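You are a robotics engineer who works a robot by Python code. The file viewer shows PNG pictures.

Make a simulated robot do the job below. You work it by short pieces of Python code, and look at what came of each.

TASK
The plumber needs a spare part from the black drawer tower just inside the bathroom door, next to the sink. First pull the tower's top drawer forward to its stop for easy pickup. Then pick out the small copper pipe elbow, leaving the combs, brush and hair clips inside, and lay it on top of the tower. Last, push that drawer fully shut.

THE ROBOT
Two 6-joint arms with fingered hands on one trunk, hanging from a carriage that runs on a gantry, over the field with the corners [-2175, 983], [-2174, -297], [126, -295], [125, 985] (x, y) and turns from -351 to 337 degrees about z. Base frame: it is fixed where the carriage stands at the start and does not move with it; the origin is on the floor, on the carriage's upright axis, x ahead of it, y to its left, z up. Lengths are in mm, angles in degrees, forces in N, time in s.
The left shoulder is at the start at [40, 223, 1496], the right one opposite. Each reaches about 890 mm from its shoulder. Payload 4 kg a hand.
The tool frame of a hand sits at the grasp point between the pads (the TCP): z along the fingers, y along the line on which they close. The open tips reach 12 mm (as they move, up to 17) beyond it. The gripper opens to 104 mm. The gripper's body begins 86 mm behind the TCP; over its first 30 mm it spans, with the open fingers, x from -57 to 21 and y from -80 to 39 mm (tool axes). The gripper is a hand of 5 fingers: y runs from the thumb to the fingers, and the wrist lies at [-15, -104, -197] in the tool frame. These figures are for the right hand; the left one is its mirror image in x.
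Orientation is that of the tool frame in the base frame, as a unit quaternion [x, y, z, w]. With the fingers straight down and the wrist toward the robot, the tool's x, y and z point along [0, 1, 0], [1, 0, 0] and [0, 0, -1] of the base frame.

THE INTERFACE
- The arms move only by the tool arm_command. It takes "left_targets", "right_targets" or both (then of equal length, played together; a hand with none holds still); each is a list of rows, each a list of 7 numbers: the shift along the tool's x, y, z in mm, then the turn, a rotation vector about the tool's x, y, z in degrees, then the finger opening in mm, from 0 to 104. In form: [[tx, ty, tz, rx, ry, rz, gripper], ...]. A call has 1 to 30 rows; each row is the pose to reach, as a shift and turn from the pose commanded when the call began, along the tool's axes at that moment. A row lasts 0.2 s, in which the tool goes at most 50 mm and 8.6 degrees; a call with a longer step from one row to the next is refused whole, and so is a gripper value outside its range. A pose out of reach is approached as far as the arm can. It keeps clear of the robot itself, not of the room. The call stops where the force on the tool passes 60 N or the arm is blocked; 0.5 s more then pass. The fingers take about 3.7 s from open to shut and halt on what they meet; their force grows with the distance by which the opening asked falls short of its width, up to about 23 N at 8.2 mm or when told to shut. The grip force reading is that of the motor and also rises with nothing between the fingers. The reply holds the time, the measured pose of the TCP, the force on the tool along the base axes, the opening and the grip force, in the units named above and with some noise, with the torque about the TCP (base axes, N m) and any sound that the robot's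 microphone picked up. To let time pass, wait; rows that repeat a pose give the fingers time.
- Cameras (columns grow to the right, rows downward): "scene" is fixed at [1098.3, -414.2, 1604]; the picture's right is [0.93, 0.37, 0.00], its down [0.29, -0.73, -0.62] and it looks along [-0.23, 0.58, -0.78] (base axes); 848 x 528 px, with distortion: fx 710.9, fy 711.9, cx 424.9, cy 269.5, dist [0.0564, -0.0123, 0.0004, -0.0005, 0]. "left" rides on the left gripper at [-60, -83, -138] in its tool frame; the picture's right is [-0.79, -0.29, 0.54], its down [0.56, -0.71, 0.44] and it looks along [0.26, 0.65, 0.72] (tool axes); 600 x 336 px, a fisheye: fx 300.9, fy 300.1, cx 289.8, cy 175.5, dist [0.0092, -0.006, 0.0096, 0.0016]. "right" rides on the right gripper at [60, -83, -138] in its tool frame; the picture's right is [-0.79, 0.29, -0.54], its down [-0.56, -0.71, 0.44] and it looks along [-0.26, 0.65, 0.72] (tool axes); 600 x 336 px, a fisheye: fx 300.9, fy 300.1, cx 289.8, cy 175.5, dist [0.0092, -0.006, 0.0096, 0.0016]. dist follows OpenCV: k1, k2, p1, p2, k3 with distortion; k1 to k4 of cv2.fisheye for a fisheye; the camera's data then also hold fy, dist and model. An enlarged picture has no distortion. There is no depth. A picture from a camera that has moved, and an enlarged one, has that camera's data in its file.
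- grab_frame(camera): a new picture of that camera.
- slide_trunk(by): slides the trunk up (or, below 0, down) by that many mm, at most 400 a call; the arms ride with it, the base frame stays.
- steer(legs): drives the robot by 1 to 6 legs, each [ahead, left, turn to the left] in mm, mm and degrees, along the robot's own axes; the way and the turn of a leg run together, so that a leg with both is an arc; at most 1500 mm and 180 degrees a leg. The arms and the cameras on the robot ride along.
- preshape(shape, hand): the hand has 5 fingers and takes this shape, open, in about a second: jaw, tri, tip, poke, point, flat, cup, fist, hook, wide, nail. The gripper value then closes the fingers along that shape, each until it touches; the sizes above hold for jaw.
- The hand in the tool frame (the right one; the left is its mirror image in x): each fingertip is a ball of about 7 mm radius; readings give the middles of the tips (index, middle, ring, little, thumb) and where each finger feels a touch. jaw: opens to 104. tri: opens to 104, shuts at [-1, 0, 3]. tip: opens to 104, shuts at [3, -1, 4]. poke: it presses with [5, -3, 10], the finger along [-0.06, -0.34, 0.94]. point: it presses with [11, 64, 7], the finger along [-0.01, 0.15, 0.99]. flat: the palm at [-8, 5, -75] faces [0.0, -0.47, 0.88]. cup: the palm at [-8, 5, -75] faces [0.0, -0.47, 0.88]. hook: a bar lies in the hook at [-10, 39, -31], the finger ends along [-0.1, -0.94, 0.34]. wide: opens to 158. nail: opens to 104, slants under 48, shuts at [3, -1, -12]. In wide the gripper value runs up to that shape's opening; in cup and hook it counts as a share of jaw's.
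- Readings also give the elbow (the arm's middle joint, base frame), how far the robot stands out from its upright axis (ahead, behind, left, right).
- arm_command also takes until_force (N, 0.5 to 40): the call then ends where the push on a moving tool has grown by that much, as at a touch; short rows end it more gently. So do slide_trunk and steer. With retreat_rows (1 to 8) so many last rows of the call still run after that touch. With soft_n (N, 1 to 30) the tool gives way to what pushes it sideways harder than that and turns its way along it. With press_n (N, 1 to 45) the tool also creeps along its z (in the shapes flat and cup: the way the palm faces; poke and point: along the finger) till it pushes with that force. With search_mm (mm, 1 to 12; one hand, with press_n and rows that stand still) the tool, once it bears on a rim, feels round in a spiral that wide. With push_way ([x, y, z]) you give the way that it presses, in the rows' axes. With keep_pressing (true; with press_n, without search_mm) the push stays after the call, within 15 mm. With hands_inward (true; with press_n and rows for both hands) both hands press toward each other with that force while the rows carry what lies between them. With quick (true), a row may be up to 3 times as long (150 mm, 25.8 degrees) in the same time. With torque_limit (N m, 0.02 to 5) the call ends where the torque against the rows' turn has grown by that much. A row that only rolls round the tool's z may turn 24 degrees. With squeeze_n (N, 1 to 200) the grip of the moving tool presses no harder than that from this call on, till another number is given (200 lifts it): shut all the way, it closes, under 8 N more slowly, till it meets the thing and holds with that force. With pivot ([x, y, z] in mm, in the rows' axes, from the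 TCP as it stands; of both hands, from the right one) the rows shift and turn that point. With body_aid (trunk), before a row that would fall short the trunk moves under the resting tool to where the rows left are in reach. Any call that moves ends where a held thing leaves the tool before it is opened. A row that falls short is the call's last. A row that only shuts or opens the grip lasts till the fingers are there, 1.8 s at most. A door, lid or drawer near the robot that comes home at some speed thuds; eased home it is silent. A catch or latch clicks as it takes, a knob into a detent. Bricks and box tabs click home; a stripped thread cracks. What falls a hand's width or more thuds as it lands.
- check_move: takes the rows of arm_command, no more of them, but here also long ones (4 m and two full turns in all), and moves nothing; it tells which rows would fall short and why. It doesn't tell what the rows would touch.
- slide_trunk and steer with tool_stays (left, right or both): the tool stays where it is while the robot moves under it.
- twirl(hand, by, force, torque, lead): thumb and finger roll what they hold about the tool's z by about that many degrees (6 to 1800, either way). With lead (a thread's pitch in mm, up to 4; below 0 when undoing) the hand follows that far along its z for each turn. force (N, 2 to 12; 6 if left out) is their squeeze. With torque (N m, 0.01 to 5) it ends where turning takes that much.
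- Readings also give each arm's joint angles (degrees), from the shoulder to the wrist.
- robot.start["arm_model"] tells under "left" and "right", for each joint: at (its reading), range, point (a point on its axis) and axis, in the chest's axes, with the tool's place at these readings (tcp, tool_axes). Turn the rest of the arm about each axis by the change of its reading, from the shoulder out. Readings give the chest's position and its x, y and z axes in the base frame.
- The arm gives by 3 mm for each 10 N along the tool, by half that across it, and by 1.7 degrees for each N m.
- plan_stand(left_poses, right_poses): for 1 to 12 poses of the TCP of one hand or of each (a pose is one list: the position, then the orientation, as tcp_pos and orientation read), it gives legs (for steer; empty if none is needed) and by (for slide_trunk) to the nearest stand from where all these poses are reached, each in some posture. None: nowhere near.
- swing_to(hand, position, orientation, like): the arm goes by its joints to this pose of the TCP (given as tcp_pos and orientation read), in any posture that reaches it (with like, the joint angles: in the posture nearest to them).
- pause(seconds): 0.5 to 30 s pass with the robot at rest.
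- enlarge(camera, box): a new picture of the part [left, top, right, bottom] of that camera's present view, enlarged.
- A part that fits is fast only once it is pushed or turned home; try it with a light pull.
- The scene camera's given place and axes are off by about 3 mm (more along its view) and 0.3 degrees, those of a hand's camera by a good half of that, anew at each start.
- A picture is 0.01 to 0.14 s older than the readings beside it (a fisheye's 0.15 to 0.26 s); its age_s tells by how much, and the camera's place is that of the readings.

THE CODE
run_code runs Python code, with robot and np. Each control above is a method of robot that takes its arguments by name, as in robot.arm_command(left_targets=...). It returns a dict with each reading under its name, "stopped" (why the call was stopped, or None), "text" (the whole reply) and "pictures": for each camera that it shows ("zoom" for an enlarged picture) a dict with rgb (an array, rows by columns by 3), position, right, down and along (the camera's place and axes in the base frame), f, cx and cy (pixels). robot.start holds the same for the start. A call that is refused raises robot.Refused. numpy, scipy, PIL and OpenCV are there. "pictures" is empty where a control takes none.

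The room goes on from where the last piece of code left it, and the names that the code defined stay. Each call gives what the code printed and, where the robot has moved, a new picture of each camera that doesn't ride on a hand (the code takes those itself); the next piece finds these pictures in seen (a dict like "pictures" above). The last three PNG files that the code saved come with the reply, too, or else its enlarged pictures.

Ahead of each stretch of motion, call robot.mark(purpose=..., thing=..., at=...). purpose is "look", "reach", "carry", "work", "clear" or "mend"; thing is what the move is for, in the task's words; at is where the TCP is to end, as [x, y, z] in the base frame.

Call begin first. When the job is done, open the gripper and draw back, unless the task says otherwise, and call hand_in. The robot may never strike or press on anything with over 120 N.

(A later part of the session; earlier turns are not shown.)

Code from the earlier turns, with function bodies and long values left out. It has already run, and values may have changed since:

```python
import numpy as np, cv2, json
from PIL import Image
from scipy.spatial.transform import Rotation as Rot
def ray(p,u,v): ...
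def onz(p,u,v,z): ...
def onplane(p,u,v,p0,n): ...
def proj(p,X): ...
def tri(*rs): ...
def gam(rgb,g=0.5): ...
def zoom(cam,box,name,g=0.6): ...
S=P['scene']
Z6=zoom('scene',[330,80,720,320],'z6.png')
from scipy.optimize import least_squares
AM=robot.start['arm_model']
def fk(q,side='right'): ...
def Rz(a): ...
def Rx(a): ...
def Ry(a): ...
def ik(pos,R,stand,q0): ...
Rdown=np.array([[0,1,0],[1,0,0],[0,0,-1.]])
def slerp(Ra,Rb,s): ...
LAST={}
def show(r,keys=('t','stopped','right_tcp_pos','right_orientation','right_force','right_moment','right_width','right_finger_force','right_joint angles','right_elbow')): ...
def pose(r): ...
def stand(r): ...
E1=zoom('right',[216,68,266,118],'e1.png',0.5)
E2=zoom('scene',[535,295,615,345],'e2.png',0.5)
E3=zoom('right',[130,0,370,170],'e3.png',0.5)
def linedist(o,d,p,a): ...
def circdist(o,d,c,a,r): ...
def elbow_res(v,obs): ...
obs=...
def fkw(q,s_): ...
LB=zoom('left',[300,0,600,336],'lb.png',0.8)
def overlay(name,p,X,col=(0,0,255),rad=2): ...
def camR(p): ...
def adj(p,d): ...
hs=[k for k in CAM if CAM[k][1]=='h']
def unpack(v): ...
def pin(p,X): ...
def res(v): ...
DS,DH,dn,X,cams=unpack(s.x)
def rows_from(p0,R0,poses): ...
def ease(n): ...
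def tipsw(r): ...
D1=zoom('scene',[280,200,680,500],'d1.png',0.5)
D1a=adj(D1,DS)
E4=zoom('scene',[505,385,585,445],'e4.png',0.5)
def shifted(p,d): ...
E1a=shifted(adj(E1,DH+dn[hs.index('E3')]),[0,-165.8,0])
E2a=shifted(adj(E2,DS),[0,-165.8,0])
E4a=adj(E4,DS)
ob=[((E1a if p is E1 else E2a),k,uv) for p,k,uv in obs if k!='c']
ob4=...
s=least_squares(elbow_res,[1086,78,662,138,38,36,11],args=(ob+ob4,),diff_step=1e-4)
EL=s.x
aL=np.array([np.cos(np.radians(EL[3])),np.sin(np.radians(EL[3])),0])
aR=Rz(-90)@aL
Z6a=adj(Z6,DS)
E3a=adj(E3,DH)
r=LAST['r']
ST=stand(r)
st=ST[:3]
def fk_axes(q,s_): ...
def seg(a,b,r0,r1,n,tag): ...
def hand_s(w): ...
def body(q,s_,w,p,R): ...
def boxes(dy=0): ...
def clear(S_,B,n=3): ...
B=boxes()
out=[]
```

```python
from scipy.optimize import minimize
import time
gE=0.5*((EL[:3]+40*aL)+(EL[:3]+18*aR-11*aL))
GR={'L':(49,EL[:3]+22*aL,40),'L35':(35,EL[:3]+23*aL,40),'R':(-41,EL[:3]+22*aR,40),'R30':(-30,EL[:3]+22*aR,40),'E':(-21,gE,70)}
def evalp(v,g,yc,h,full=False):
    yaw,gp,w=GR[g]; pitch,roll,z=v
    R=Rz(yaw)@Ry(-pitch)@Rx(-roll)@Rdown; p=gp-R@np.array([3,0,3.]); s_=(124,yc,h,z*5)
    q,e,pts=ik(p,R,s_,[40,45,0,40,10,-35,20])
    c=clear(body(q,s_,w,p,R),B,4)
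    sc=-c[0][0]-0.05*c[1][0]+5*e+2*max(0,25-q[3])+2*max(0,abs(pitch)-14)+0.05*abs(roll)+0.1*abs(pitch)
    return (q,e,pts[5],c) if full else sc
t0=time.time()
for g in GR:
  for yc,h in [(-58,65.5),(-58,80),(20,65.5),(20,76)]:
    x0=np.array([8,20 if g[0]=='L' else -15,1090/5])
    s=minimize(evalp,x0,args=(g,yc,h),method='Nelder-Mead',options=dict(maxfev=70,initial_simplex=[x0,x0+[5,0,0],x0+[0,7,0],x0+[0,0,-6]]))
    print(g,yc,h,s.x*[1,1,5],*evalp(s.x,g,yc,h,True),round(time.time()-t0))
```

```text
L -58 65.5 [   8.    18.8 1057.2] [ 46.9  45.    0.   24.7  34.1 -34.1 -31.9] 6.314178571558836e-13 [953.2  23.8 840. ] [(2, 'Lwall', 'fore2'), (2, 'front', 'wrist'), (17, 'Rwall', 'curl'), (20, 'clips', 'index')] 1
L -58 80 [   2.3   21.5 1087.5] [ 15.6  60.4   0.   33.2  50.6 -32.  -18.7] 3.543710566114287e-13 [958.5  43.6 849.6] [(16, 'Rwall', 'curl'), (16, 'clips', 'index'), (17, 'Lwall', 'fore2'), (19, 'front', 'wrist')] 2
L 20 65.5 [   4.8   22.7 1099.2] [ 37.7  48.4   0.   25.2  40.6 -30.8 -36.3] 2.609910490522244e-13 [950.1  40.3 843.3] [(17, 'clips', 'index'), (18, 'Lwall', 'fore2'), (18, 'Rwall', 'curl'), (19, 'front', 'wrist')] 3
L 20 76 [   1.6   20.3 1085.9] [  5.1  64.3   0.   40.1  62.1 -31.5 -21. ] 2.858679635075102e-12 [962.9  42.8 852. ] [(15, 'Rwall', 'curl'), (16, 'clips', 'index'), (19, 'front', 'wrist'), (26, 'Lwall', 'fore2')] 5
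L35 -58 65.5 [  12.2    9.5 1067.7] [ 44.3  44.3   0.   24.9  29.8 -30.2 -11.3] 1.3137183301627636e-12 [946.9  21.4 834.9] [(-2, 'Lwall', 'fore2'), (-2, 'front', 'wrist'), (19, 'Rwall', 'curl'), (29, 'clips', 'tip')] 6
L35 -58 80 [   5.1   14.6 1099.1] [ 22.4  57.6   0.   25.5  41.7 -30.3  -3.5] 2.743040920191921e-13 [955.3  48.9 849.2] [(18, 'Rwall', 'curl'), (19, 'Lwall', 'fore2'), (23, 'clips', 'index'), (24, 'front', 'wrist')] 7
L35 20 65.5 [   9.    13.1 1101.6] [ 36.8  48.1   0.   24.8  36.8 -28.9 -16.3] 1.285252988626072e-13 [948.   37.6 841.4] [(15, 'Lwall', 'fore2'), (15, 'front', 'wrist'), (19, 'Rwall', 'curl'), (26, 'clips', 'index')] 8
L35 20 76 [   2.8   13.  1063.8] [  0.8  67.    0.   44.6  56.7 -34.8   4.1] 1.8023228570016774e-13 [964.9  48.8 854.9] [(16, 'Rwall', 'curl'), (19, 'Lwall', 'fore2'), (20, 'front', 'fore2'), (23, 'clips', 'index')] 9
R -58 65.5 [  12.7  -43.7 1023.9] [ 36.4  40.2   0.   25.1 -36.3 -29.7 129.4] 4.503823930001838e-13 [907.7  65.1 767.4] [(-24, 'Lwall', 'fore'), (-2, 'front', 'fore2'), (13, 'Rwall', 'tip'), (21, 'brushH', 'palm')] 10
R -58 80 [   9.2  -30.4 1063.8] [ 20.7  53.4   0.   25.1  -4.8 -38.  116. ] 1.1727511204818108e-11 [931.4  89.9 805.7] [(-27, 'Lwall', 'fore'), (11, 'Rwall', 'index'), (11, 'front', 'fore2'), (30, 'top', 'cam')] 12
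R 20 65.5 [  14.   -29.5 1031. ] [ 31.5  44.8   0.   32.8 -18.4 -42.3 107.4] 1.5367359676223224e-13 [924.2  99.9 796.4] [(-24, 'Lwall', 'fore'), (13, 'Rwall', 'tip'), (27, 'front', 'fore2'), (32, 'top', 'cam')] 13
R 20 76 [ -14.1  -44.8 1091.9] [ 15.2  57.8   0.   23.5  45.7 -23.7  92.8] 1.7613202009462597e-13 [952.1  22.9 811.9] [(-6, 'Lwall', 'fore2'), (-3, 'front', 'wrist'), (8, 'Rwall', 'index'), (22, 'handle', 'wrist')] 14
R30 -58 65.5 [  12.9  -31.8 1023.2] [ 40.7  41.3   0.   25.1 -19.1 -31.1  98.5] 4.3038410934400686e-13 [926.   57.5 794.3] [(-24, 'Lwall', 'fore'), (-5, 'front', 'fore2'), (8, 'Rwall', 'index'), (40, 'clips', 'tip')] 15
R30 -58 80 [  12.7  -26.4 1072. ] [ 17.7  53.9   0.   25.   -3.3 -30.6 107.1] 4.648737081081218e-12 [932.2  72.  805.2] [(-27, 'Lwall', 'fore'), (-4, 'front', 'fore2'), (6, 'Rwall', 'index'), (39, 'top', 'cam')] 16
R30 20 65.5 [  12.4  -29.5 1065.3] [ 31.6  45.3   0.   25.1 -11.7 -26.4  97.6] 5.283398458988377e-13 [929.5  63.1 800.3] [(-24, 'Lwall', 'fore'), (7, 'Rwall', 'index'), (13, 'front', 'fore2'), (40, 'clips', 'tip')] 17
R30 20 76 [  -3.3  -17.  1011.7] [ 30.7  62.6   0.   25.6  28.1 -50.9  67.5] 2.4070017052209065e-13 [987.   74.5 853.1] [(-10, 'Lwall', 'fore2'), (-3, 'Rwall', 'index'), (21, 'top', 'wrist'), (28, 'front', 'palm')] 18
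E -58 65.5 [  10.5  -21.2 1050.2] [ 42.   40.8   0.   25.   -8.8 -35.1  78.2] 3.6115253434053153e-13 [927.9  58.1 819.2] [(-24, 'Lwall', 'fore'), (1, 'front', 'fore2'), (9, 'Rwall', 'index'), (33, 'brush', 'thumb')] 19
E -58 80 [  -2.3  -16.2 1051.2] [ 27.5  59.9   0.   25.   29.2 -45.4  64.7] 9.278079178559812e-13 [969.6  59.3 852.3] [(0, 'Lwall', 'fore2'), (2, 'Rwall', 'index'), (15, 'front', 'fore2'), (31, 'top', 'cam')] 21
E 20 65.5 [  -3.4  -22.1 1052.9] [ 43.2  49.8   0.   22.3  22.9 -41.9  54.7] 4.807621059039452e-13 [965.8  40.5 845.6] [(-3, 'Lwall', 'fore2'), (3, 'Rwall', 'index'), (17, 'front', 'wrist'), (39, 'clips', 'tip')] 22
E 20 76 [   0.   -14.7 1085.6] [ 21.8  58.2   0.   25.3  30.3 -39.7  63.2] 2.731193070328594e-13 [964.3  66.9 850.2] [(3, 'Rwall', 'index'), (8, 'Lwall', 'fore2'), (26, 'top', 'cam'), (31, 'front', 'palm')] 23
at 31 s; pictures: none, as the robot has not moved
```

```python
print('scene',proj(S,[(122+130*.414,-58+130*.91,z) for z in (760,700,600,500)]))
print('LB',proj(LB,[(122+100*.414,-59+100*.91,1495-d) for d in (300,400,500,600)]))
LC=zoom('left',[330,60,600,336],'lc.png',0.8); print(proj(LC,[(122+100*.414,-59+100*.91,1051-d) for d in (300,400,500,600)]))
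for yc,h in [(-30,80),(0,76),(0,80),(20,74),(30,78)]:
  for z in (1051,1075,1100):
    best=None
    for yaw in (44,49):
      for pitch in (-3,0,3,6):
        for roll in (12,16,20,24):
          R=Rz(yaw)@Ry(-pitch)@Rx(-roll)@Rdown; p=EL[:3]+22*aL-R@np.array([3,0,3.]); s_=(124,yc,h,z)
          q,e,pts=ik(p,R,s_,[20,55,0,40,40,-35,-20])
          if e<.5 and q[3]>25:
              c=clear(body(q,s_,38,p,R),B,4); sc=c[0][0]+0.2*c[1][0]+0.2*c[2][0]+.2*c[3][0]
              if best is None or sc>best[0]: best=(sc,yaw,pitch,roll,q,c,p,R)
    if best:
      print(yc,h,z,*best[1:6]); q=best[4]; p,R=best[6:]
      for dz in (50,100,150,200,240):
          q,e,pts=ik(p+[0,0,dz],R,s_,q); print('       ',dz,q,round(e,1),clear(body(q,s_,38,p+[0,0,dz],R),B,2))
```

```text
[ -6.9  83.1   0.   52.8  79.3 -44.1 -11.6] 0.0 [(10, 'Rwall', 'curl'), (40, 'top', 'palm')]
        150 [ -8.9  89.4   0.   52.4  86.7 -47.2 -13. ] 4.4 [(20, 'Rwall', 'curl'), (44, 'top', 'index')]
        200 [  6.1  88.    0.   51.8  77.7 -58.2 -15.2] 5.3 [(55, 'sink', 'curl'), (55, 'top', 'index')]
        240 [ 17.3  86.8   0.   52.3  70.4 -65.7 -16.6] 2.5 [(77, 'Rpost', 'index'), (80, 'sink', 'curl')]
0 76 1075 44 -3 20 [ 24.   59.9   0.   29.9  45.9 -40.7 -21. ] [(13, 'Rwall', 'curl'), (15, 'clips', 'index'), (20, 'Lwall', 'fore2'), (33, 'top', 'wrist')]
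        50 [  8.3  67.9   0.   46.6  52.4 -45.1  -7.9] 0.0 [(13, 'Rwall', 'curl'), (47, 'clips', 'tip')]
        100 [ -5.2  78.1   0.   55.3  62.5 -44.6   0.5] 0.0 [(13, 'Rwall', 'curl'), (37, 'top', 'palm')]
        150 [-13.5  87.6   0.   56.8  74.4 -44.3   1.6] 5.2 [(24, 'Rwall', 'curl'), (42, 'top', 'index')]
        200 [ -0.3  86.9   0.   55.5  70.2 -54.9  -3.7] 8.8 [(55, 'top', 'index'), (57, 'Rwall', 'tip')]
        240 [ 10.2  86.2   0.   55.3  65.3 -62.5  -6.9] 7.9 [(75, 'Rpost', 'index'), (80, 'top', 'tip')]
0 76 1100 44 3 20 [ 14.   59.3   0.   34.6  49.3 -30.9 -14.6] [(16, 'Rwall', 'curl'), (18, 'clips', 'index'), (19, 'Lwall', 'fore2'), (24, 'front', 'wrist')]
        50 [ -2.4  67.9   0.   50.3  52.2 -33.3   1.6] 0.0 [(16, 'Rwall', 'curl'), (49, 'clips', 'tip')]
        100 [-27.1  83.3   0.   59.9  63.3 -25.7  19.1] 0.0 [(16, 'Rwall', 'curl'), (42, 'top', 'palm')]
        150 [-22.4  87.7   0.   57.5  74.7 -33.    8.3] 14.0 [(28, 'Rwall', 'curl'), (46, 'top', 'index')]
        200 [ -8.8  87.6   0.   55.2  74.2 -44.8  -0.2] 21.4 [(58, 'Rwall', 'tip'), (58, 'top', 'index')]
        240 [  2.5  86.9   0.   54.3  70.  -53.5  -4.4] 23.0 [(78, 'Rpost', 'index'), (83, 'top', 'tip')]
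0 80 1051 44 3 20 [-25.8  76.2   0.   52.9  62.5 -22.1  14.7] [(16, 'Rwall', 'curl'), (18, 'clips', 'index'), (24, 'front', 'wrist'), (38, 'Lwall', 'fore2')]
        50 [-43.3  90.    0.   53.   90.  -17.7   8.8] 14.0 [(16, 'Rwall', 'curl'), (49, 'clips', 'tip')]
        100 [-36.4  93.6   0.   46.3 106.9 -28.4 -10.4] 27.3 [(16, 'Rwall', 'curl'), (42, 'top', 'palm')]
        150 [-12.9  89.9   0.   44.   89.3 -44.5 -12.2] 34.2 [(28, 'Rwall', 'curl'), (46, 'top', 'index')]
        200 [  9.8  86.9   0.   42.9  72.6 -58.2 -15.3] 35.2 [(58, 'Rwall', 'tip'), (58, 'top', 'index')]
        240 [ 25.   85.2   0.   43.4  61.3 -66.8 -17.7] 32.2 [(69, 'jamb', 'upper'), (78, 'Rpost', 'index')]
0 80 1075 44 3 20 [-12.9  69.5   0.   47.   59.2 -25.6   4.1] [(16, 'Rwall', 'curl'), (18, 'clips', 'index'), (22, 'front', 'wrist'), (29, 'Lwall', 'fore2')]
        50 [-48.1  88.    0.   55.8  73.1 -12.   27.3] 4.4 [(16, 'Rwall', 'curl'), (49, 'clips', 'tip')]
        100 [-62.7 102.9   0.   39.4 155.2 -20.1 -35.1] 21.1 [(16, 'Rwall', 'curl'), (42, 'top', 'palm')]
        150 [-24.1  91.5   0.   45.   97.4 -37.1 -11. ] 31.7 [(28, 'Rwall', 'curl'), (46, 'top', 'index')]
        200 [ -0.8  88.2   0.   43.3  80.4 -52.  -13.7] 35.4 [(58, 'Rwall', 'tip'), (58, 'top', 'index')]
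        240 [ 16.3  86.1   0.   43.   67.8 -61.9 -16.3] 34.4 [(71, 'jamb', 'upper'), (78, 'Rpost', 'index')]
0 80 1100 49 0 20 [  9.8  63.8   0.   29.8  66.4 -31.6 -29.5] [(14, 'Rwall', 'curl'), (15, 'clips', 'index'), (25, 'front', 'wrist'), (40, 'Lwall', 'fore2')]
        50 [-17.7  75.3   0.   49.   74.  -27.4  -6.9] 0.0 [(14, 'Rwall', 'curl'), (47, 'clips', 'tip')]
        100 [-64.6 102.7   0.   41.4 160.9 -18.  -44. ] 6.3 [(14, 'Rwall', 'curl'), (40, 'top', 'palm')]
        150 [-54.7 101.7   0.   37.  149.2 -28.8 -39.7] 20.0 [(25, 'Rwall', 'curl'), (44, 'top', 'index')]
        200 [-16.1  91.9   0.   42.3  99.  -44.7 -22.3] 27.2 [(55, 'top', 'index'), (59, 'Rwall', 'tip')]
        240 [  5.6  88.2   0.   42.   80.5 -56.9 -22.7] 28.3 [(73, 'jamb', 'upper'), (78, 'Rpost', 'index')]
20 74 1051 44 -3 16 [ 24.   62.6   0.   33.1  52.5 -45.5 -23.2] [(11, 'Rwall', 'curl'), (16, 'clips', 'index'), (20, 'Lwall', 'fore2'), (28, 'front', 'fore2')]
        50 [ 10.8  70.3   0.   46.8  59.3 -48.7 -12.3] 0.0 [(11, 'Rwall', 'curl'), (47, 'clips', 'tip')]
        100 [ -0.1  79.5   0.   54.   68.7 -48.5  -5.9] 0.0 [(11, 'Rwall', 'curl'), (40, 'top', 'palm')]
        150 [ -7.5  88.3   0.   55.6  79.6 -48.3  -4.6] 2.8 [(20, 'Rwall', 'curl'), (45, 'top', 'index')]
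        200 [  5.9  87.3   0.   55.   73.1 -58.6  -7.9] 3.7 [(55, 'sink', 'curl'), (56, 'top', 'index')]
        240 [ 16.1  86.5   0.   55.4  67.4 -65.8  -9.8] 0.9 [(75, 'Rpost', 'index'), (80, 'sink', 'curl')]
20 74 1075 44 -3 20 [ 24.4  59.4   0.   31.1  45.9 -41.2 -22.2] [(13, 'Rwall', 'curl'), (15, 'clips', 'index'), (19, 'Lwall', 'fore2'), (33, 'top', 'wrist')]
        50 [ 10.2  67.    0.   47.   51.7 -45.8  -9.9] 0.0 [(13, 'Rwall', 'curl'), (47, 'clips', 'tip')]
        100 [ -0.9  76.2   0.   55.4  60.2 -46.5  -2.4] 0.0 [(13, 'Rwall', 'curl'), (37, 'top', 'palm')]
        150 [-13.2  87.6   0.   58.5  73.9 -43.9   1.4] 3.4 [(24, 'Rwall', 'curl'), (42, 'top', 'index')]
        200 [ -0.6  87.    0.   57.2  70.4 -54.3  -3.9] 7.1 [(55, 'top', 'index'), (57, 'Rwall', 'tip')]
        240 [  9.5  86.4   0.   57.1  66.  -61.8  -7. ] 6.2 [(75, 'Rpost', 'index'), (80, 'top', 'tip')]
20 74 1100 44 0 20 [ 25.9  57.3   0.   25.9  47.8 -34.5 -26. ] [(14, 'Rwall', 'curl'), (16, 'clips', 'index'), (28, 'Lwall', 'fore2'), (34, 'front', 'wrist')]
        50 [  7.2  65.3   0.   46.5  51.4 -39.4  -7.9] 0.0 [(14, 'Rwall', 'curl'), (48, 'clips', 'tip')]
        100 [ -6.4  75.2   0.   56.3  59.2 -39.1   2.2] 0.0 [(14, 'Rwall', 'curl'), (39, 'top', 'palm')]
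        150 [-20.6  87.7   0.   59.3  74.1 -35.6   6.4] 5.8 [(26, 'Rwall', 'curl'), (44, 'top', 'index')]
        200 [ -7.8  87.4   0.   57.3  73.2 -46.8  -1. ] 12.8 [(57, 'top', 'index'), (58, 'Rwall', 'tip')]
        240 [  2.7  86.9   0.   56.6  69.5 -55.1  -4.8] 14.2 [(77, 'Rpost', 'index'), (81, 'top', 'tip')]
30 78 1051 44 6 20 [-36.1  78.4   0.   55.5  55.9 -12.8  28.9] [(17, 'Rwall', 'curl'), (19, 'front', 'wrist'), (20, 'clips', 'index'), (42, 'Lwall', 'fore2')]
        50 [-63.2 101.2   0.   43.5 164.  -11.9 -45.1] 15.8 [(17, 'Rwall', 'curl'), (38, 'jamb', 'upper')]
        100 [-58.8 102.1   0.   35.3 161.4 -25.  -44.7] 31.9 [(17, 'Rwall', 'curl'), (35, 'jamb', 'upper')]
        150 [-53.3 103.5   0.   28.6 156.2 -36.  -42.9] 40.9 [(30, 'Rwall', 'curl'), (32, 'jamb', 'upper')]
        200 [-58.2 107.1   0.   16.6 164.  -47.7 -45.7] 44.0 [(16, 'jamb', 'upper'), (59, 'Rwall', 'tip')]
        240 [-58.5 109.2   0.    9.7 164.  -54.8 -45.2] 42.6 [(7, 'jamb', 'upper'), (80, 'Rpost', 'index')]
30 78 1075 44 3 20 [-14.8  70.3   0.   48.3  61.8 -24.5   2.3] [(16, 'Rwall', 'curl'), (18, 'clips', 'index'), (22, 'front', 'wrist'), (33, 'Lwall', 'fore2')]
        50 [-48.1  88.5   0.   55.9  78.  -11.3  21.3] 5.7 [(16, 'Rwall', 'curl'), (49, 'clips', 'tip')]
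        100 [-61.6 102.5   0.   39.4 157.4 -20.8 -39.5] 21.5 [(16, 'Rwall', 'curl'), (33, 'jamb', 'upper')]
        150 [-48.6 101.2   0.   36.7 140.8 -31.5 -32.8] 32.6 [(28, 'Rwall', 'curl'), (39, 'jamb', 'upper')]
        200 [ -1.7  88.8   0.   43.1  83.6 -51.6 -16.7] 36.4 [(56, 'jamb', 'upper'), (58, 'Rwall', 'tip')]
        240 [ 16.1  86.4   0.   42.9  70.  -61.9 -18.8] 35.4 [(54, 'jamb', 'upper'), (78, 'Rpost', 'index')]
30 78 1100 44 0 20 [  5.   63.8   0.   34.9  60.2 -31.1 -16.9] [(14, 'Rwall', 'curl'), (16, 'clips', 'index'), (32, 'front', 'wrist'), (33, 'Lwall', 'fore2')]
        50 [-19.3  75.3   0.   51.   67.4 -27.8   2.9] 0.0 [(14, 'Rwall', 'curl'), (48, 'clips', 'tip')]
        100 [-42.7  91.3   0.   52.7  96.7 -20.6   0.8] 10.2 [(14, 'Rwall', 'curl'), (39, 'top', 'palm')]
        150 [-31.3  92.3   0.   47.3 101.6 -32.9 -11.2] 22.6 [(26, 'Rwall', 'curl'), (44, 'top', 'index')]
        200 [-10.7  89.6   0.   44.8  87.8 -47.5 -14.2] 28.9 [(56, 'jamb', 'upper'), (57, 'top', 'index')]
        240 [  6.5  87.4   0.   43.9  75.4 -58.2 -16.6] 29.7 [(55, 'jamb', 'upper'), (77, 'Rpost', 'index')]
at 31 s; pictures: lc.png
```

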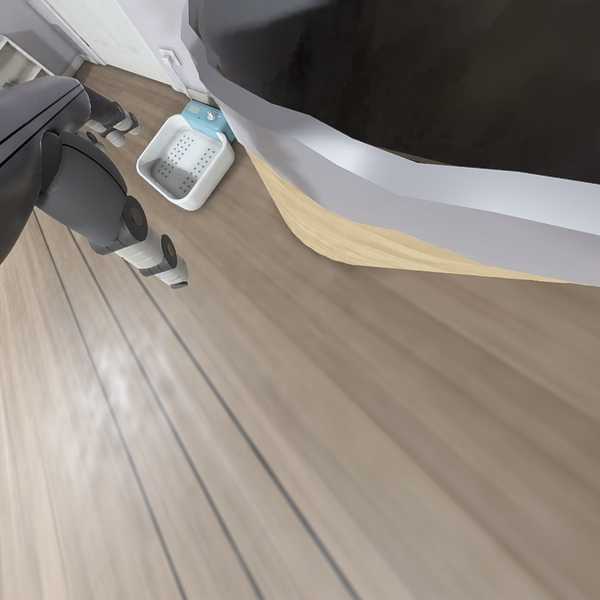

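```python
print('scene',proj(S,[(122+130*.414,-58+130*.91,z) for z in (760,700,600,500)]).tolist())
print('LC',proj(LC,[(122+160*.414,-59+160*.91,z) for z in (760,700,600,500)]).round().tolist(), proj(LC,[(122+100*.414,-59+100*.91,z) for z in (760,700,600,500)]).round().tolist())
for yc,h in [(-58,84),(-40,82),(-20,80),(0,78)]:
  L=[]
  for z in (1070,1085,1100,1115):
      for pitch in (-2,0,2,4):
        for roll in (14,18,22):
          R=Rz(46)@Ry(-pitch)@Rx(-roll)@Rdown; p=EL[:3]+22*aL-R@np.array([3,0,3.]); s_=(123,yc,h,z)
          q,e,pts=ik(p,R,s_,[20,55,0,40,40,-35,-20])
          if e<.5 and q[3]>28:
              c=clear(body(q,s_,38,p,R),B,4); L.append((c[2][0]+0.3*c[0][0],z,pitch,roll,q,c))
  b=max(L,key=lambda a:a[0]); print(yc,h,*b[1:])
  z=b[1]+225; q=b[4]
  for yaw in (65,80,90):
    R=Rz(yaw)@Ry(-b[2])@Rx(-b[3])@Rdown; p=np.array([880,235,867.]); s_=(123,yc,h,z)
    q,e,pts=ik(p,R,s_,b[4]); print('    place',yaw,q,round(e,1),clear([x for x in body(q,s_,40,p,R) if x[2]!='tip'],B,4))
```

```text
scene [[-7.643104132998019, 216.52339492931264], [9.98068374418142, 241.3895275536957], [36.2620987971402, 278.6219685748113], [59.30855284640728, 311.4333360981076]]
LC [[-705.0, -10.0], [-3201.0, -703.0], [1423.0, 581.0], [786.0, 404.0]] [[-412.0, -43.0], [-959.0, -282.0], [4889.0, 2276.0], [1116.0, 626.0]]
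-58 84 1100 2 22 [  8.7  62.2   0.   30.3  53.1 -28.3 -12.9] [(16, 'Rwall', 'curl'), (16, 'clips', 'index'), (25, 'Lwall', 'fore2'), (26, 'front', 'wrist')]
    place 65 [-22.2  60.6   0.   82.6  17.6 -35.9  36. ] 0.0 [(-19, 'white', 'palm'), (9, 'red', 'curl'), (26, 'top', 'index'), (57, 'back', 'curl')]
    place 80 [-28.4  65.8   0.   81.6  28.4 -21.4  22.3] 0.0 [(-5, 'white', 'palm'), (11, 'red', 'curl'), (26, 'top', 'index'), (57, 'back', 'curl')]
    place 90 [-30.9  69.3   0.   81.2  46.6 -14.3   1.6] 0.0 [(1, 'white', 'palm'), (15, 'red', 'curl'), (26, 'top', 'index'), (57, 'back', 'curl')]
-40 82 1070 -2 18 [ 16.9  64.8   0.   28.   58.4 -38.5 -23. ] [(12, 'Rwall', 'curl'), (15, 'clips', 'index'), (30, 'Lwall', 'fore2'), (31, 'front', 'wrist')]
    place 65 [-27.6  71.1   0.   87.5  32.1 -36.2  35.7] 0.0 [(-9, 'white', 'palm'), (6, 'red', 'curl'), (25, 'top', 'index'), (55, 'back', 'curl')]
    place 80 [-37.8  79.2   0.   85.9  41.1 -19.1  26. ] 0.0 [(-1, 'white', 'palm'), (8, 'red', 'curl'), (25, 'top', 'index'), (56, 'back', 'curl')]
    place 90 [-45.1  85.7   0.   84.5  54.4  -7.8  12.8] 0.0 [(8, 'white', 'palm'), (12, 'red', 'curl'), (25, 'top', 'index'), (56, 'back', 'curl')]
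-20 80 1070 -2 18 [ 14.8  64.8   0.   31.4  58.8 -38.8 -21.9] [(12, 'Rwall', 'curl'), (15, 'clips', 'index'), (29, 'Lwall', 'fore2'), (31, 'front', 'wrist')]
    place 65 [-27.3  70.6   0.   88.8  31.8 -36.4  34.3] 0.0 [(-9, 'white', 'palm'), (6, 'red', 'curl'), (25, 'top', 'index'), (55, 'back', 'curl')]
    place 80 [-37.   78.7   0.   87.3  41.7 -19.7  23.6] 0.0 [(-1, 'white', 'palm'), (8, 'red', 'curl'), (25, 'top', 'index'), (56, 'back', 'curl')]
    place 90 [-43.4  85.    0.   86.1  57.   -9.3   7.9] 0.0 [(8, 'white', 'palm'), (12, 'red', 'curl'), (25, 'top', 'index'), (56, 'back', 'curl')]
0 78 1070 -2 18 [ 14.6  64.5   0.   33.1  58.7 -39.3 -22.4] [(12, 'Rwall', 'curl'), (15, 'clips', 'index'), (27, 'Lwall', 'fore2'), (31, 'front', 'wrist')]
    place 65 [-26.8  70.1   0.   90.   31.8 -36.6  32.5] 0.0 [(-9, 'white', 'palm'), (6, 'red', 'curl'), (25, 'top', 'index'), (55, 'back', 'curl')]
    place 80 [-35.9  78.1   0.   88.5  42.7 -20.4  20.5] 0.0 [(-1, 'white', 'palm'), (8, 'red', 'curl'), (25, 'top', 'index'), (56, 'back', 'curl')]
    place 90 [-41.1  84.    0.   87.4  60.3 -11.3   2. ] 0.0 [(8, 'white', 'palm'), (12, 'red', 'curl'), (25, 'top', 'index'), (56, 'back', 'curl')]
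at 31 s; pictures: none, as the robot has not moved
```

```python
p0,R0=pose(LAST['r'])
robot.mark(purpose='clear',thing="tower's top drawer handle",at=[942,-78,759])
d=np.array([-11,-22,2.])
poses=[(p0,R0,34)]+[(p0+d*s,R0,36) for s in (0.3,0.75,1)]
r=robot.arm_command(right_targets=rows_from(p0,R0,poses)); show(r); print(tipsw(r), r.get('right_touch'))
assert r['stopped'] is None and tipsw(r)[4,1]<-72
robot.mark(purpose='reach',thing="copper pipe elbow",at=[1075,90,890])
r=robot.slide_trunk(by=250); show(r); print(stand(r))
r=robot.preshape(shape='tip',hand='right'); show(r); print(r['right_fingertips'])
RC=robot.grab_frame(camera='right')['pictures']['right']; Image.fromarray(gam(RC['rgb'],.7)).resize((1200,672),Image.LANCZOS).save('right.png')
W3=zoom('scene',[220,270,520,528],'w3.png',0.7)
```

```text
t 34.2
stopped None
right_tcp_pos [941.4, -83.0, 759.2]
right_orientation [0.161, 0.778, 0.595, 0.122]
right_force [-0.2, -0.2, 1.0]
right_moment [0.01, 0.01, 0.0]
right_width 36.6
right_finger_force 0.1
right_joint angles [-17.6, 56.0, 0.0, 36.3, 31.7, 80.8, 43.3]
right_elbow [589.0, -258.9, 858.4]
[[ 938.3  -69.9  782.1]
 [ 954.5  -77.9  782.5]
 [ 969.   -88.3  783. ]
 [ 983.2 -106.8  786.1]
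 [ 940.1  -86.1  733.8]] None
t 37.7
stopped None
right_tcp_pos [941.7, -81.1, 1007.6]
right_orientation [0.16, 0.778, 0.596, 0.121]
right_force [1.2, -0.3, 0.5]
right_moment [0.01, -0.01, -0.01]
right_width 36.6
right_finger_force 0.0
right_joint angles [-16.5, 55.7, 0.0, 35.2, 30.6, 81.2, 43.8]
right_elbow [588.0, -256.6, 1103.4]
(121.3, -59.8, 65.53138800667007, 1302.3)
t 38.6
stopped None
right_tcp_pos [941.9, -81.1, 1008.0]
right_orientation [0.16, 0.778, 0.596, 0.121]
right_force [-0.1, 0.4, 0.1]
right_moment [-0.01, 0.0, 0.03]
right_width 92.2
right_finger_force 0.2
right_joint angles [-16.5, 55.7, 0.0, 35.3, 30.7, 81.2, 43.8]
right_elbow [589.8, -256.2, 1107.4]
[[11.2, 57.2, 3.2], [-10.2, -3.9, -43.8], [-25.4, -6.5, -52.8], [-42.4, -9.6, -56.9], [-0.6, -58.9, 1.8]]
w3.png (527, 848, 3) 1464.9 536.1 -1.1
at 39 s; pictures: scene, right.png, w3.png
```

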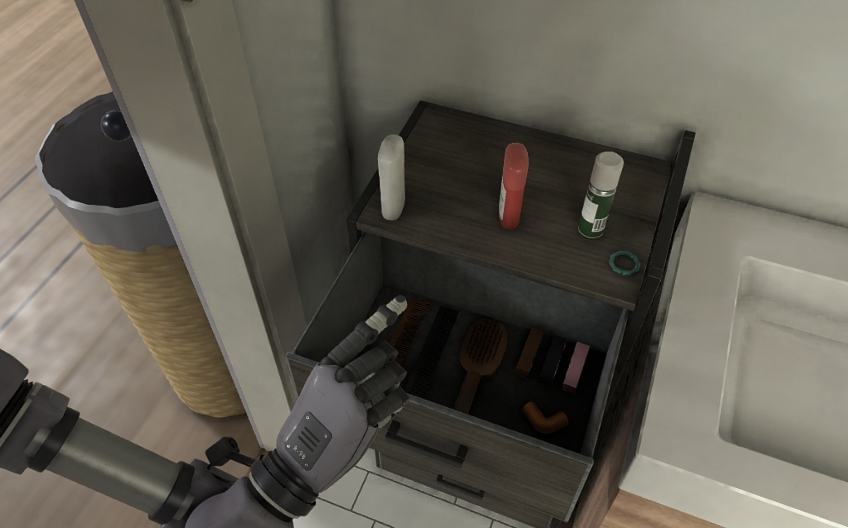

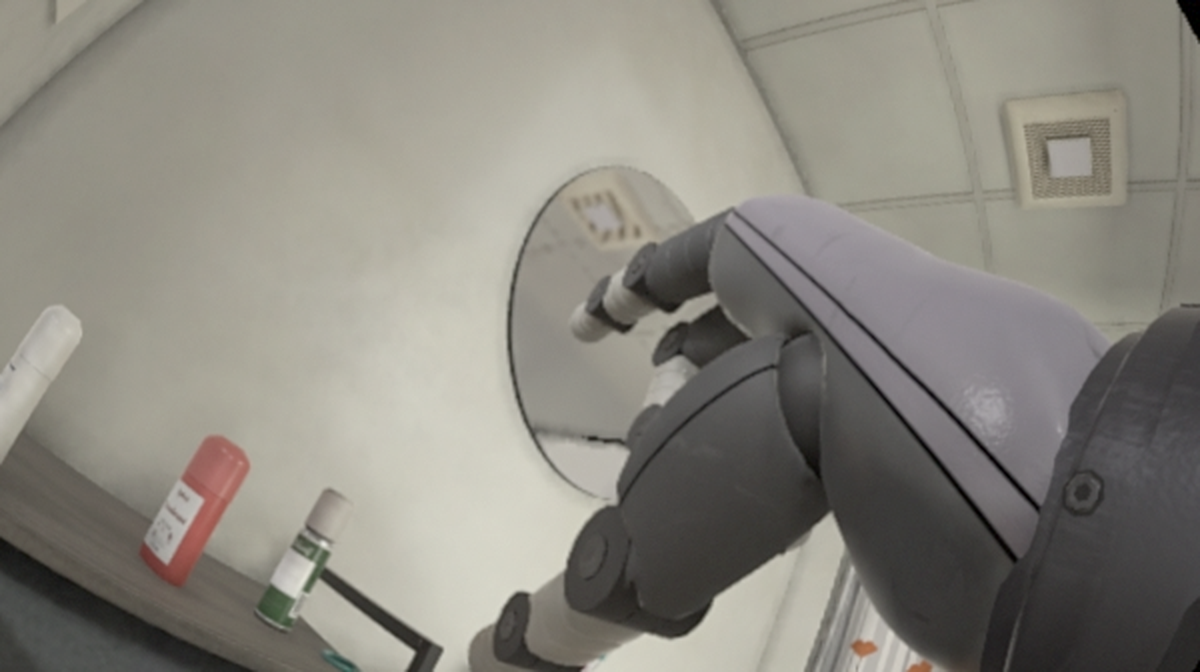

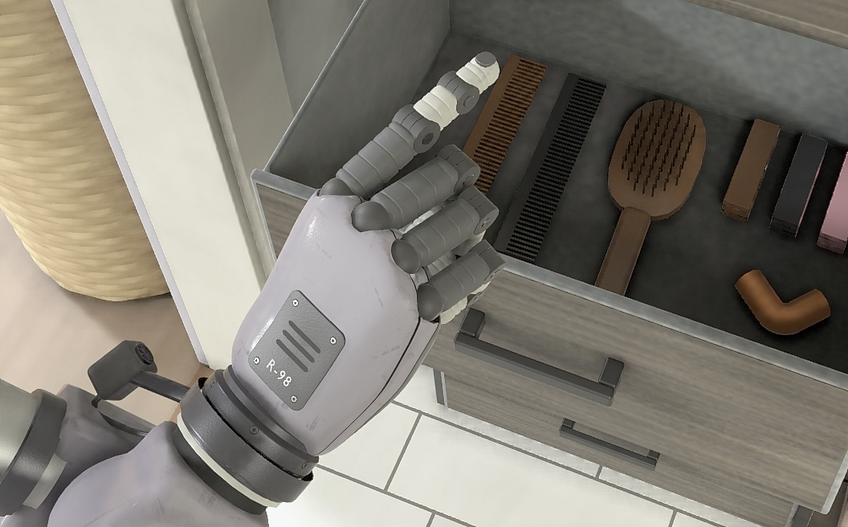

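```python
r=LAST['r']; ST=stand(r); qa=np.array(r['right_joint angles'])
print('front TL',onz(adj(W3,DS),253,174,829.3))
Rp=Rz(47)@Ry(-0.5)@Rx(-19)@Rdown
PP=EL[:3]+22*aL-Rp@np.array([3,0,3.]); print('pick tcp',PP)
ST2=(123,-40,83)
for z in (1075,1085,1095):
    q,e,pts=ik(PP,Rp,(*ST2,z),[10,60,0,35,55,-33,-20]); print(z,q,round(e,1),clear(body(q,(*ST2,z),38,PP,Rp),B,5))
for ph in [(1042,70,895),(1050,50,895),(1055,30,900)]:
    ph=np.array(ph,float)
    qb,e,_=ik(ph,Rp,ST,[40,45,0,35,30,-35,-20]); print(ph,qb,round(e,1))
    for t in np.linspace(0,1,6):
        q=qa+(qb-qa)*t; pp,R,pts=fkw(q,ST); print('    path',pp,clear(body(q,ST,104,pp,R),B,2))
    q=qb
    for t in (0.5,1):
        s_=(*(np.array(ST[:3])*(1-t)+t*np.array(ST2)),ST[3]); q,e,_=ik(ph,Rp,s_,q); print('    steer',t,q,round(e,1))
```

```text
front TL [765.1 -30.6 829.3]
pick tcp [1076.    89.9  664.9]
1075 [ -0.1  67.7   0.   37.4  65.1 -31.8 -13.5] 0.0 [(13, 'Rwall', 'curl'), (16, 'clips', 'index'), (22, 'front', 'wrist'), (32, 'Lwall', 'fore2'), (50, 'top', 'wrist')]
1085 [  6.2  65.6   0.   32.5  63.8 -32.1 -19. ] 0.0 [(13, 'Rwall', 'curl'), (16, 'clips', 'index'), (23, 'front', 'wrist'), (33, 'Lwall', 'fore2'), (49, 'top', 'wrist')]
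1095 [ 19.6  63.    0.   20.8  62.3 -32.2 -31.4] 0.1 [(13, 'Rwall', 'curl'), (16, 'clips', 'index'), (27, 'front', 'wrist'), (40, 'Lwall', 'fore2'), (48, 'top', 'wrist')]
[1042.   70.  895.] [ 34.1  45.8   0.   41.2  28.2 -45.5 -16.9] 0.0
    path [ 942.2  -81.8 1008.5] [(127, 'front', 'tip'), (184, 'handle', 'tip')]
    path [1018.7  -45.6  970. ] [(83, 'front', 'tip'), (146, 'handle', 'tip')]
    path [1069.2  -18.1  931.9] [(48, 'front', 'tip'), (112, 'Rwall', 'tip')]
    path [1088.5    8.9  900.9] [(27, 'front', 'tip'), (80, 'sink', 'tip')]
    path [1077.5   38.9  885.9] [(36, 'front', 'tip'), (67, 'sink', 'tip')]
    path [1042.   70.  895.] [(73, 'front', 'tip'), (73, 'top', 'tip')]
    steer 0.5 [  3.5  62.3   0.   54.8  45.1 -39.3   0.5] 0.0
    steer 1 [-62.   85.6   0.   56.   33.4  -0.9  72.9] 0.0
[1050.   50.  895.] [ 33.9  47.6   0.   39.4  31.5 -44.5 -19.8] 0.0
    path [ 942.2  -81.8 1008.5] [(127, 'front', 'tip'), (184, 'handle', 'tip')]
    path [1022.   -50.2  973.7] [(88, 'front', 'tip'), (149, 'handle', 'tip')]
    path [1075.2  -28.5  937.8] [(55, 'front', 'tip'), (111, 'Rwall', 'tip')]
    path [1096.2   -6.9  906.6] [(33, 'front', 'tip'), (79, 'sink', 'tip')]
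    path [1085.8   19.7  889.3] [(32, 'front', 'tip'), (60, 'sink', 'tip')]
    path [1050.   50.  895.] [(62, 'front', 'tip'), (81, 'Rwall', 'tip')]
    steer 0.5 [  1.6  64.    0.   53.   49.6 -37.2  -2.3] 0.0
    steer 1 [-62.3  84.9   0.   55.1  44.6   0.2  61.2] 0.0
[1055.   30.  900.] [ 31.6  50.    0.   40.8  35.1 -44.7 -20.7] 0.0
    path [ 942.2  -81.8 1008.5] [(127, 'front', 'tip'), (184, 'handle', 'tip')]
    path [1024.   -52.9  977.3] [(93, 'front', 'tip'), (153, 'handle', 'tip')]
    path [1078.7  -35.1  944.1] [(64, 'front', 'tip'), (114, 'Rwall', 'tip')]
    path [1100.7  -18.2  914.1] [(42, 'front', 'tip'), (83, 'sink', 'tip')]
    path [1090.8    3.8  896.4] [(38, 'front', 'tip'), (60, 'sink', 'tip')]
    path [1055.   30.  900.] [(61, 'front', 'tip'), (81, 'Rwall', 'tip')]
    steer 0.5 [ -3.2  66.9   0.   53.4  54.8 -34.9  -2.6] 0.0
    steer 1 [-65.2  94.4   0.   50.  152.5  -6.2 -37.3] 0.0
at 39 s; pictures: none, as the robot has not moved
```

```python
for ST2 in [(123,20,75),(123,15,76.5)]:
  for z in (1085,1095,1105):
    q,e,pts=ik(PP,Rp,(*ST2,z),[10,60,0,35,55,-33,-20]); print(ST2,z,q,round(e,1),clear(body(q,(*ST2,z),38,PP,Rp),B,5))
ST2=(123,18,76)
ph=PP+[0,0,1302-1092+35]
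pre=np.r_[ST[:2],0]+Rz(ST[2]-ST2[2])@(ph-np.r_[ST2[:2],0]); Rpre=Rz(ST[2]-ST2[2])@Rp
qb,e,_=ik(pre,Rpre,ST,[10,60,0,45,55,-35,-15]); print(pre,qb,e)
for t in np.linspace(0,1,9):
    q=qa+(qb-qa)*t; pp,R,pts=fkw(q,ST); print('    path',pp,clear(body(q,ST,104,pp,R),B,2))
for t in np.linspace(0,1,5):
    s_=(*(np.array(ST[:3])*(1-t)+t*np.array(ST2)),ST[3]); pp,R,pts=fkw(qb,s_); print('    steer',pp,clear(body(qb,s_,104,pp,R),B,2))
for z in np.linspace(1302,1092,6):
    s_=(*ST2,z); pp,R,pts=fkw(qb,s_); print('    slide',pp,clear(body(qb,s_,104,pp,R),B,4))
```

```text
(123, 20, 75) 1085 [ 15.5  61.8   0.   34.2  57.6 -35.6 -24.9] 0.0 [(13, 'Rwall', 'curl'), (16, 'clips', 'index'), (25, 'Lwall', 'fore2'), (25, 'front', 'wrist'), (49, 'top', 'wrist')]
(123, 20, 75) 1095 [ 21.8  60.    0.   27.6  57.1 -34.8 -31.3] 0.0 [(13, 'Rwall', 'curl'), (16, 'clips', 'index'), (27, 'front', 'wrist'), (32, 'Lwall', 'fore2'), (48, 'top', 'wrist')]
(123, 20, 75) 1105 [ 28.6  58.6   0.   20.1  56.9 -33.2 -38.3] 1.8 [(13, 'Rwall', 'curl'), (16, 'clips', 'index'), (29, 'front', 'wrist'), (33, 'jamb', 'upper'), (42, 'Lwall', 'fore2')]
(123, 15, 76.5) 1085 [ 10.9  63.4   0.   35.5  60.4 -34.4 -22.7] 0.0 [(13, 'Rwall', 'curl'), (16, 'clips', 'index'), (24, 'front', 'wrist'), (28, 'Lwall', 'fore2'), (49, 'top', 'wrist')]
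(123, 15, 76.5) 1095 [ 17.   61.6   0.   29.6  59.8 -34.  -28.7] 0.0 [(13, 'Rwall', 'curl'), (16, 'clips', 'index'), (26, 'front', 'wrist'), (33, 'Lwall', 'fore2'), (48, 'top', 'wrist')]
(123, 15, 76.5) 1105 [ 26.   59.8   0.   20.3  59.4 -32.8 -37.7] 1.3 [(13, 'Rwall', 'curl'), (16, 'clips', 'index'), (29, 'front', 'wrist'), (34, 'jamb', 'upper'), (43, 'Lwall', 'fore2')]
[1071.5 -162.3  909.9] [  1.1  68.1   0.   45.   62.5 -34.9 -13.4] 1.8220910376339148e-13
    path [ 942.2  -81.8 1008.5] [(127, 'front', 'tip'), (184, 'handle', 'tip')]
    path [ 999.2  -83.  1002. ] [(125, 'front', 'tip'), (180, 'handle', 'tip')]
    path [1047.   -92.2  992.1] [(126, 'front', 'tip'), (177, 'Rwall', 'tip')]
    path [1083.2 -106.4  978.7] [(130, 'front', 'tip'), (165, 'Rwall', 'tip')]
    path [1106.3 -122.4  962.7] [(138, 'front', 'tip'), (165, 'Rwall', 'tip')]
    path [1115.9 -137.4  945.5] [(146, 'front', 'tip'), (153, 'sink', 'tip')]
    path [1112.3 -149.6  929.4] [(135, 'front', 'tip'), (145, 'Rwall', 'tip')]
    path [1096.9 -157.9  916.7] [(120, 'front', 'tip'), (131, 'Rwall', 'tip')]
    path [1071.5 -162.3  909.9] [(109, 'front', 'tip'), (124, 'Rwall', 'tip')]
    steer [1071.5 -162.3  909.9] [(109, 'front', 'tip'), (124, 'Rwall', 'tip')]
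    steer [1075.6  -99.3  909.9] [(71, 'front', 'tip'), (84, 'Rwall', 'tip')]
    steer [1077.7  -36.3  909.9] [(68, 'sink', 'tip'), (73, 'front', 'tip')]
    steer [1077.8   26.8  909.9] [(69, 'sink', 'tip'), (71, 'front', 'tip')]
    steer [1076.    89.9  909.9] [(53, 'Rpost', 'index'), (66, 'top', 'tip')]
    slide [1076.    89.9  909.6] [(53, 'Rpost', 'index'), (66, 'top', 'tip'), (73, 'sink', 'tip'), (77, 'jamb', 'upper')]
    slide [1076.    89.9  867.6] [(42, 'top', 'tip'), (43, 'Rwall', 'tip'), (51, 'Rpost', 'index'), (61, 'sink', 'curl')]
    slide [1076.    89.9  825.6] [(27, 'Rwall', 'tip'), (28, 'top', 'index'), (51, 'Rpost', 'index'), (51, 'sink', 'curl')]
    slide [1076.    89.9  783.6] [(13, 'Rwall', 'curl'), (37, 'top', 'index'), (51, 'Rpost', 'index'), (51, 'sink', 'curl')]
    slide [1076.    89.9  741.6] [(13, 'Rwall', 'curl'), (45, 'top', 'palm'), (51, 'Rpost', 'index'), (51, 'sink', 'curl')]
    slide [1076.    89.9  699.6] [(13, 'Rwall', 'curl'), (20, 'clips', 'tip'), (40, 'front', 'wrist'), (51, 'Rpost', 'index')]
at 39 s; pictures: none, as the robot has not moved
```

```python
robot.mark(purpose='reach',thing="copper pipe elbow",at=[1076,90,910])
r=robot.swing_to(hand='right',position=pre.tolist(),orientation=Rot.from_matrix(Rpre).as_quat().tolist(),like=qb.tolist()); show(r)
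assert r['stopped'] is None and np.linalg.norm(np.array(r['right_tcp_pos'])-pre)<8
r=robot.steer(legs=[[73.8,24.6,10.45]]); show(r); print(stand(r))
RD=robot.grab_frame(camera='right')['pictures']['right']; Image.fromarray(gam(RD['rgb'],.6)).resize((1200,672),Image.LANCZOS).save('right.png')
W4=zoom('scene',[0,0,848,528],'w4.png',0.7); W4a=adj(W4,DS)
def drawbody(name,cam,r,w):
    im=cv2.imread(name); p,R=pose(r)
    for c,rad,t in body(np.array(r['right_joint angles']),stand(r),w,p,R):
        u=proj(cam,c)[0]; z=(c-cam['position'])@cam['along']
        if abs(u).max()<3000: cv2.circle(im,(int(u[0]),int(u[1])),int(rad*cam['f']/z),(0,200,0),1)
    cv2.imwrite(name,cv2.resize(im,None,fx=1.6,fy=1.6))
drawbody('w4.png',W4a,r,104)
```

```text
t 41.9
stopped None
right_tcp_pos [1071.4, -160.1, 910.4]
right_orientation [0.444, 0.881, -0.07, 0.15]
right_force [0.8, 1.0, 1.3]
right_moment [-0.06, -0.02, -0.04]
right_width 98.3
right_finger_force 0.0
right_joint angles [0.8, 68.2, 0.0, 45.2, 62.6, -34.9, -13.2]
right_elbow [644.8, -218.0, 1176.2]
t 43.4
stopped None
right_tcp_pos [1077.2, 84.8, 909.6]
right_orientation [0.364, 0.917, -0.055, 0.155]
right_force [0.3, -0.7, 0.9]
right_moment [0.01, 0.0, 0.02]
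right_width 98.3
right_finger_force 0.1
right_joint angles [0.4, 68.3, 0.0, 45.5, 62.5, -34.7, -12.7]
right_elbow [665.2, -47.1, 1177.9]
(124.2, 17.2, 75.7761482323164, 1302.7)
w4.png (527, 848, 3) 715.5 424.4 268.8
at 43 s; pictures: scene, right.png, w4.png
```

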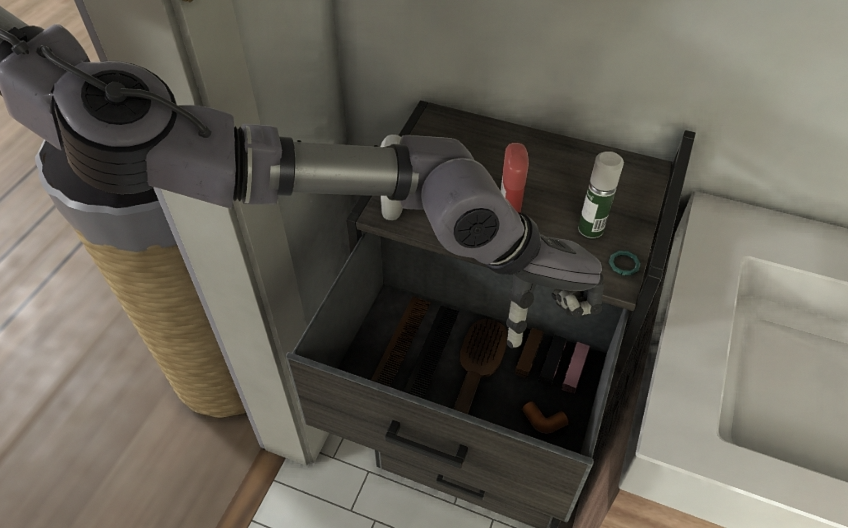

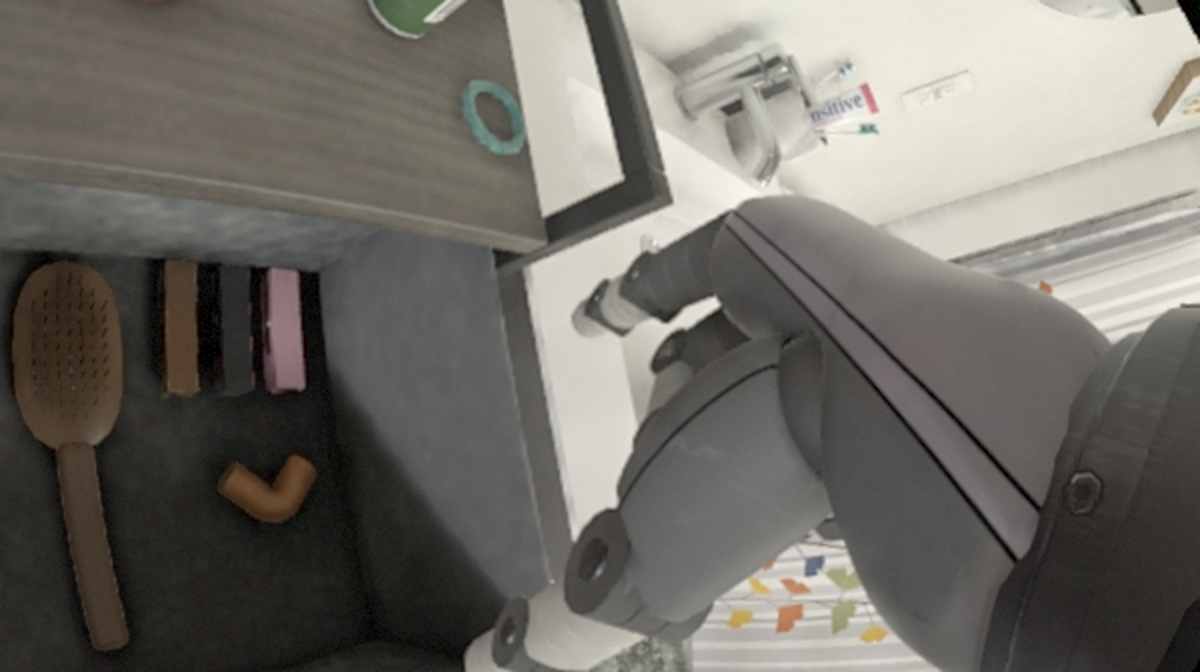

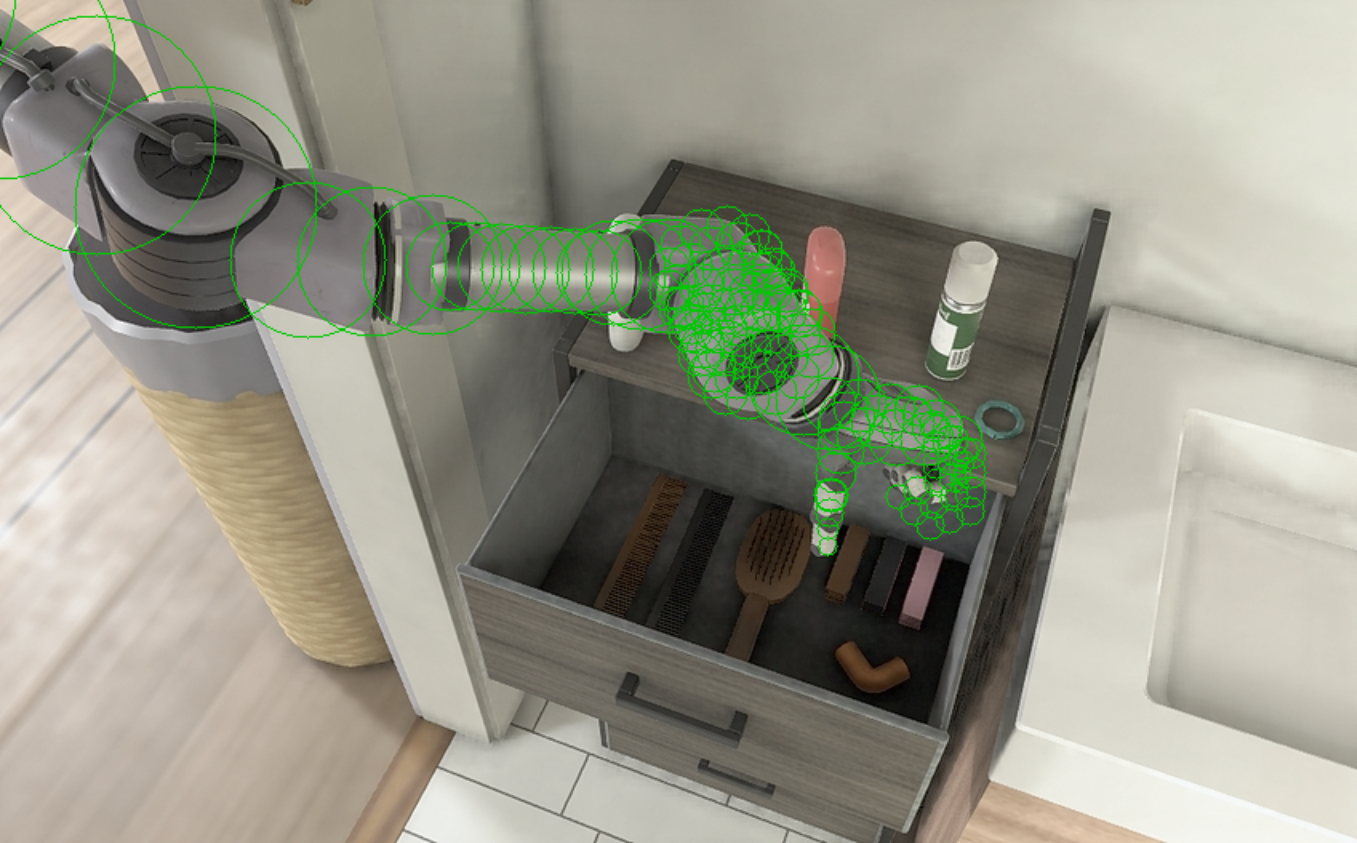

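```python
def elbow_pts(EL):
    aL=np.array([np.cos(np.radians(EL[3])),np.sin(np.radians(EL[3])),0]); aR=Rz(-90)@aL; o=[]
    for a,b,L in ((aL,aR,EL[4]),(aR,aL,EL[5])):
        for th in np.radians(np.arange(0,360,20)): o.append(EL[:3]+L*a+EL[6]*(np.cos(th)*b+np.sin(th)*np.array([0,0,1])))
    return o
G1=zoom('right',[95,205,175,285],'g1.png',0.5); G1a=adj(G1,DH); overlay('g1.png',G1a,elbow_pts(EL),(0,255,0))
RDa=adj(RD,DH); print('Rwall top in',onz(RDa,247,128,825),onz(RDa,273,290,825),'top FR',onz(RDa,273,120,852))
r=LAST['r']; p,R=pose(r); s_=stand(r); q=np.array(r['right_joint angles'])
for dz in (100,150,210): print(clear(body(q,(*s_[:3],s_[3]-dz),104,p-[0,0,dz],R),B,4))
robot.mark(purpose='reach',thing="copper pipe elbow",at=[1076,90,665])
r=robot.slide_trunk(by=-208,until_force=8); show(r); print(stand(r))
G2=zoom('right',[160,150,320,310],'g2.png',0.5); G2a=adj(G2,DH); overlay('g2.png',G2a,elbow_pts(EL),(0,255,0))
W5=zoom('scene',[180,220,660,520],'w5.png',0.6)
```

```text
g1.png (600, 600, 3) 1529.6 1214.9 -121.8
Rwall top in [1152.8  191.5  825. ] [1149.2   31.5  825. ] top FR [1162.   191.5  852. ]
[(21, 'Rwall', 'curl'), (34, 'top', 'index'), (50, 'sink', 'curl'), (53, 'Rpost', 'index')]
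[(12, 'Rwall', 'curl'), (46, 'top', 'palm'), (50, 'sink', 'curl'), (53, 'Rpost', 'index')]
[(12, 'Rwall', 'curl'), (24, 'clips', 'tip'), (38, 'front', 'wrist'), (50, 'sink', 'curl')]
t 57.1
stopped None
right_tcp_pos [1076.3, 87.3, 701.4]
right_orientation [0.364, 0.917, -0.055, 0.155]
right_force [0.7, 0.0, -0.2]
right_moment [0.03, -0.03, -0.04]
right_width 98.3
right_finger_force 0.1
right_joint angles [0.7, 68.1, 0.0, 45.2, 62.4, -34.7, -13.0]
right_elbow [668.1, -45.1, 965.4]
(124.0, 16.7, 75.79421821774963, 1095.2)
g2.png (600, 600, 3) 991.9 491.9 89.8
w5.png (527, 848, 3) 1257.9 432.3 87.3
at 57 s; pictures: scene, g1.png, g2.png, w5.png
```

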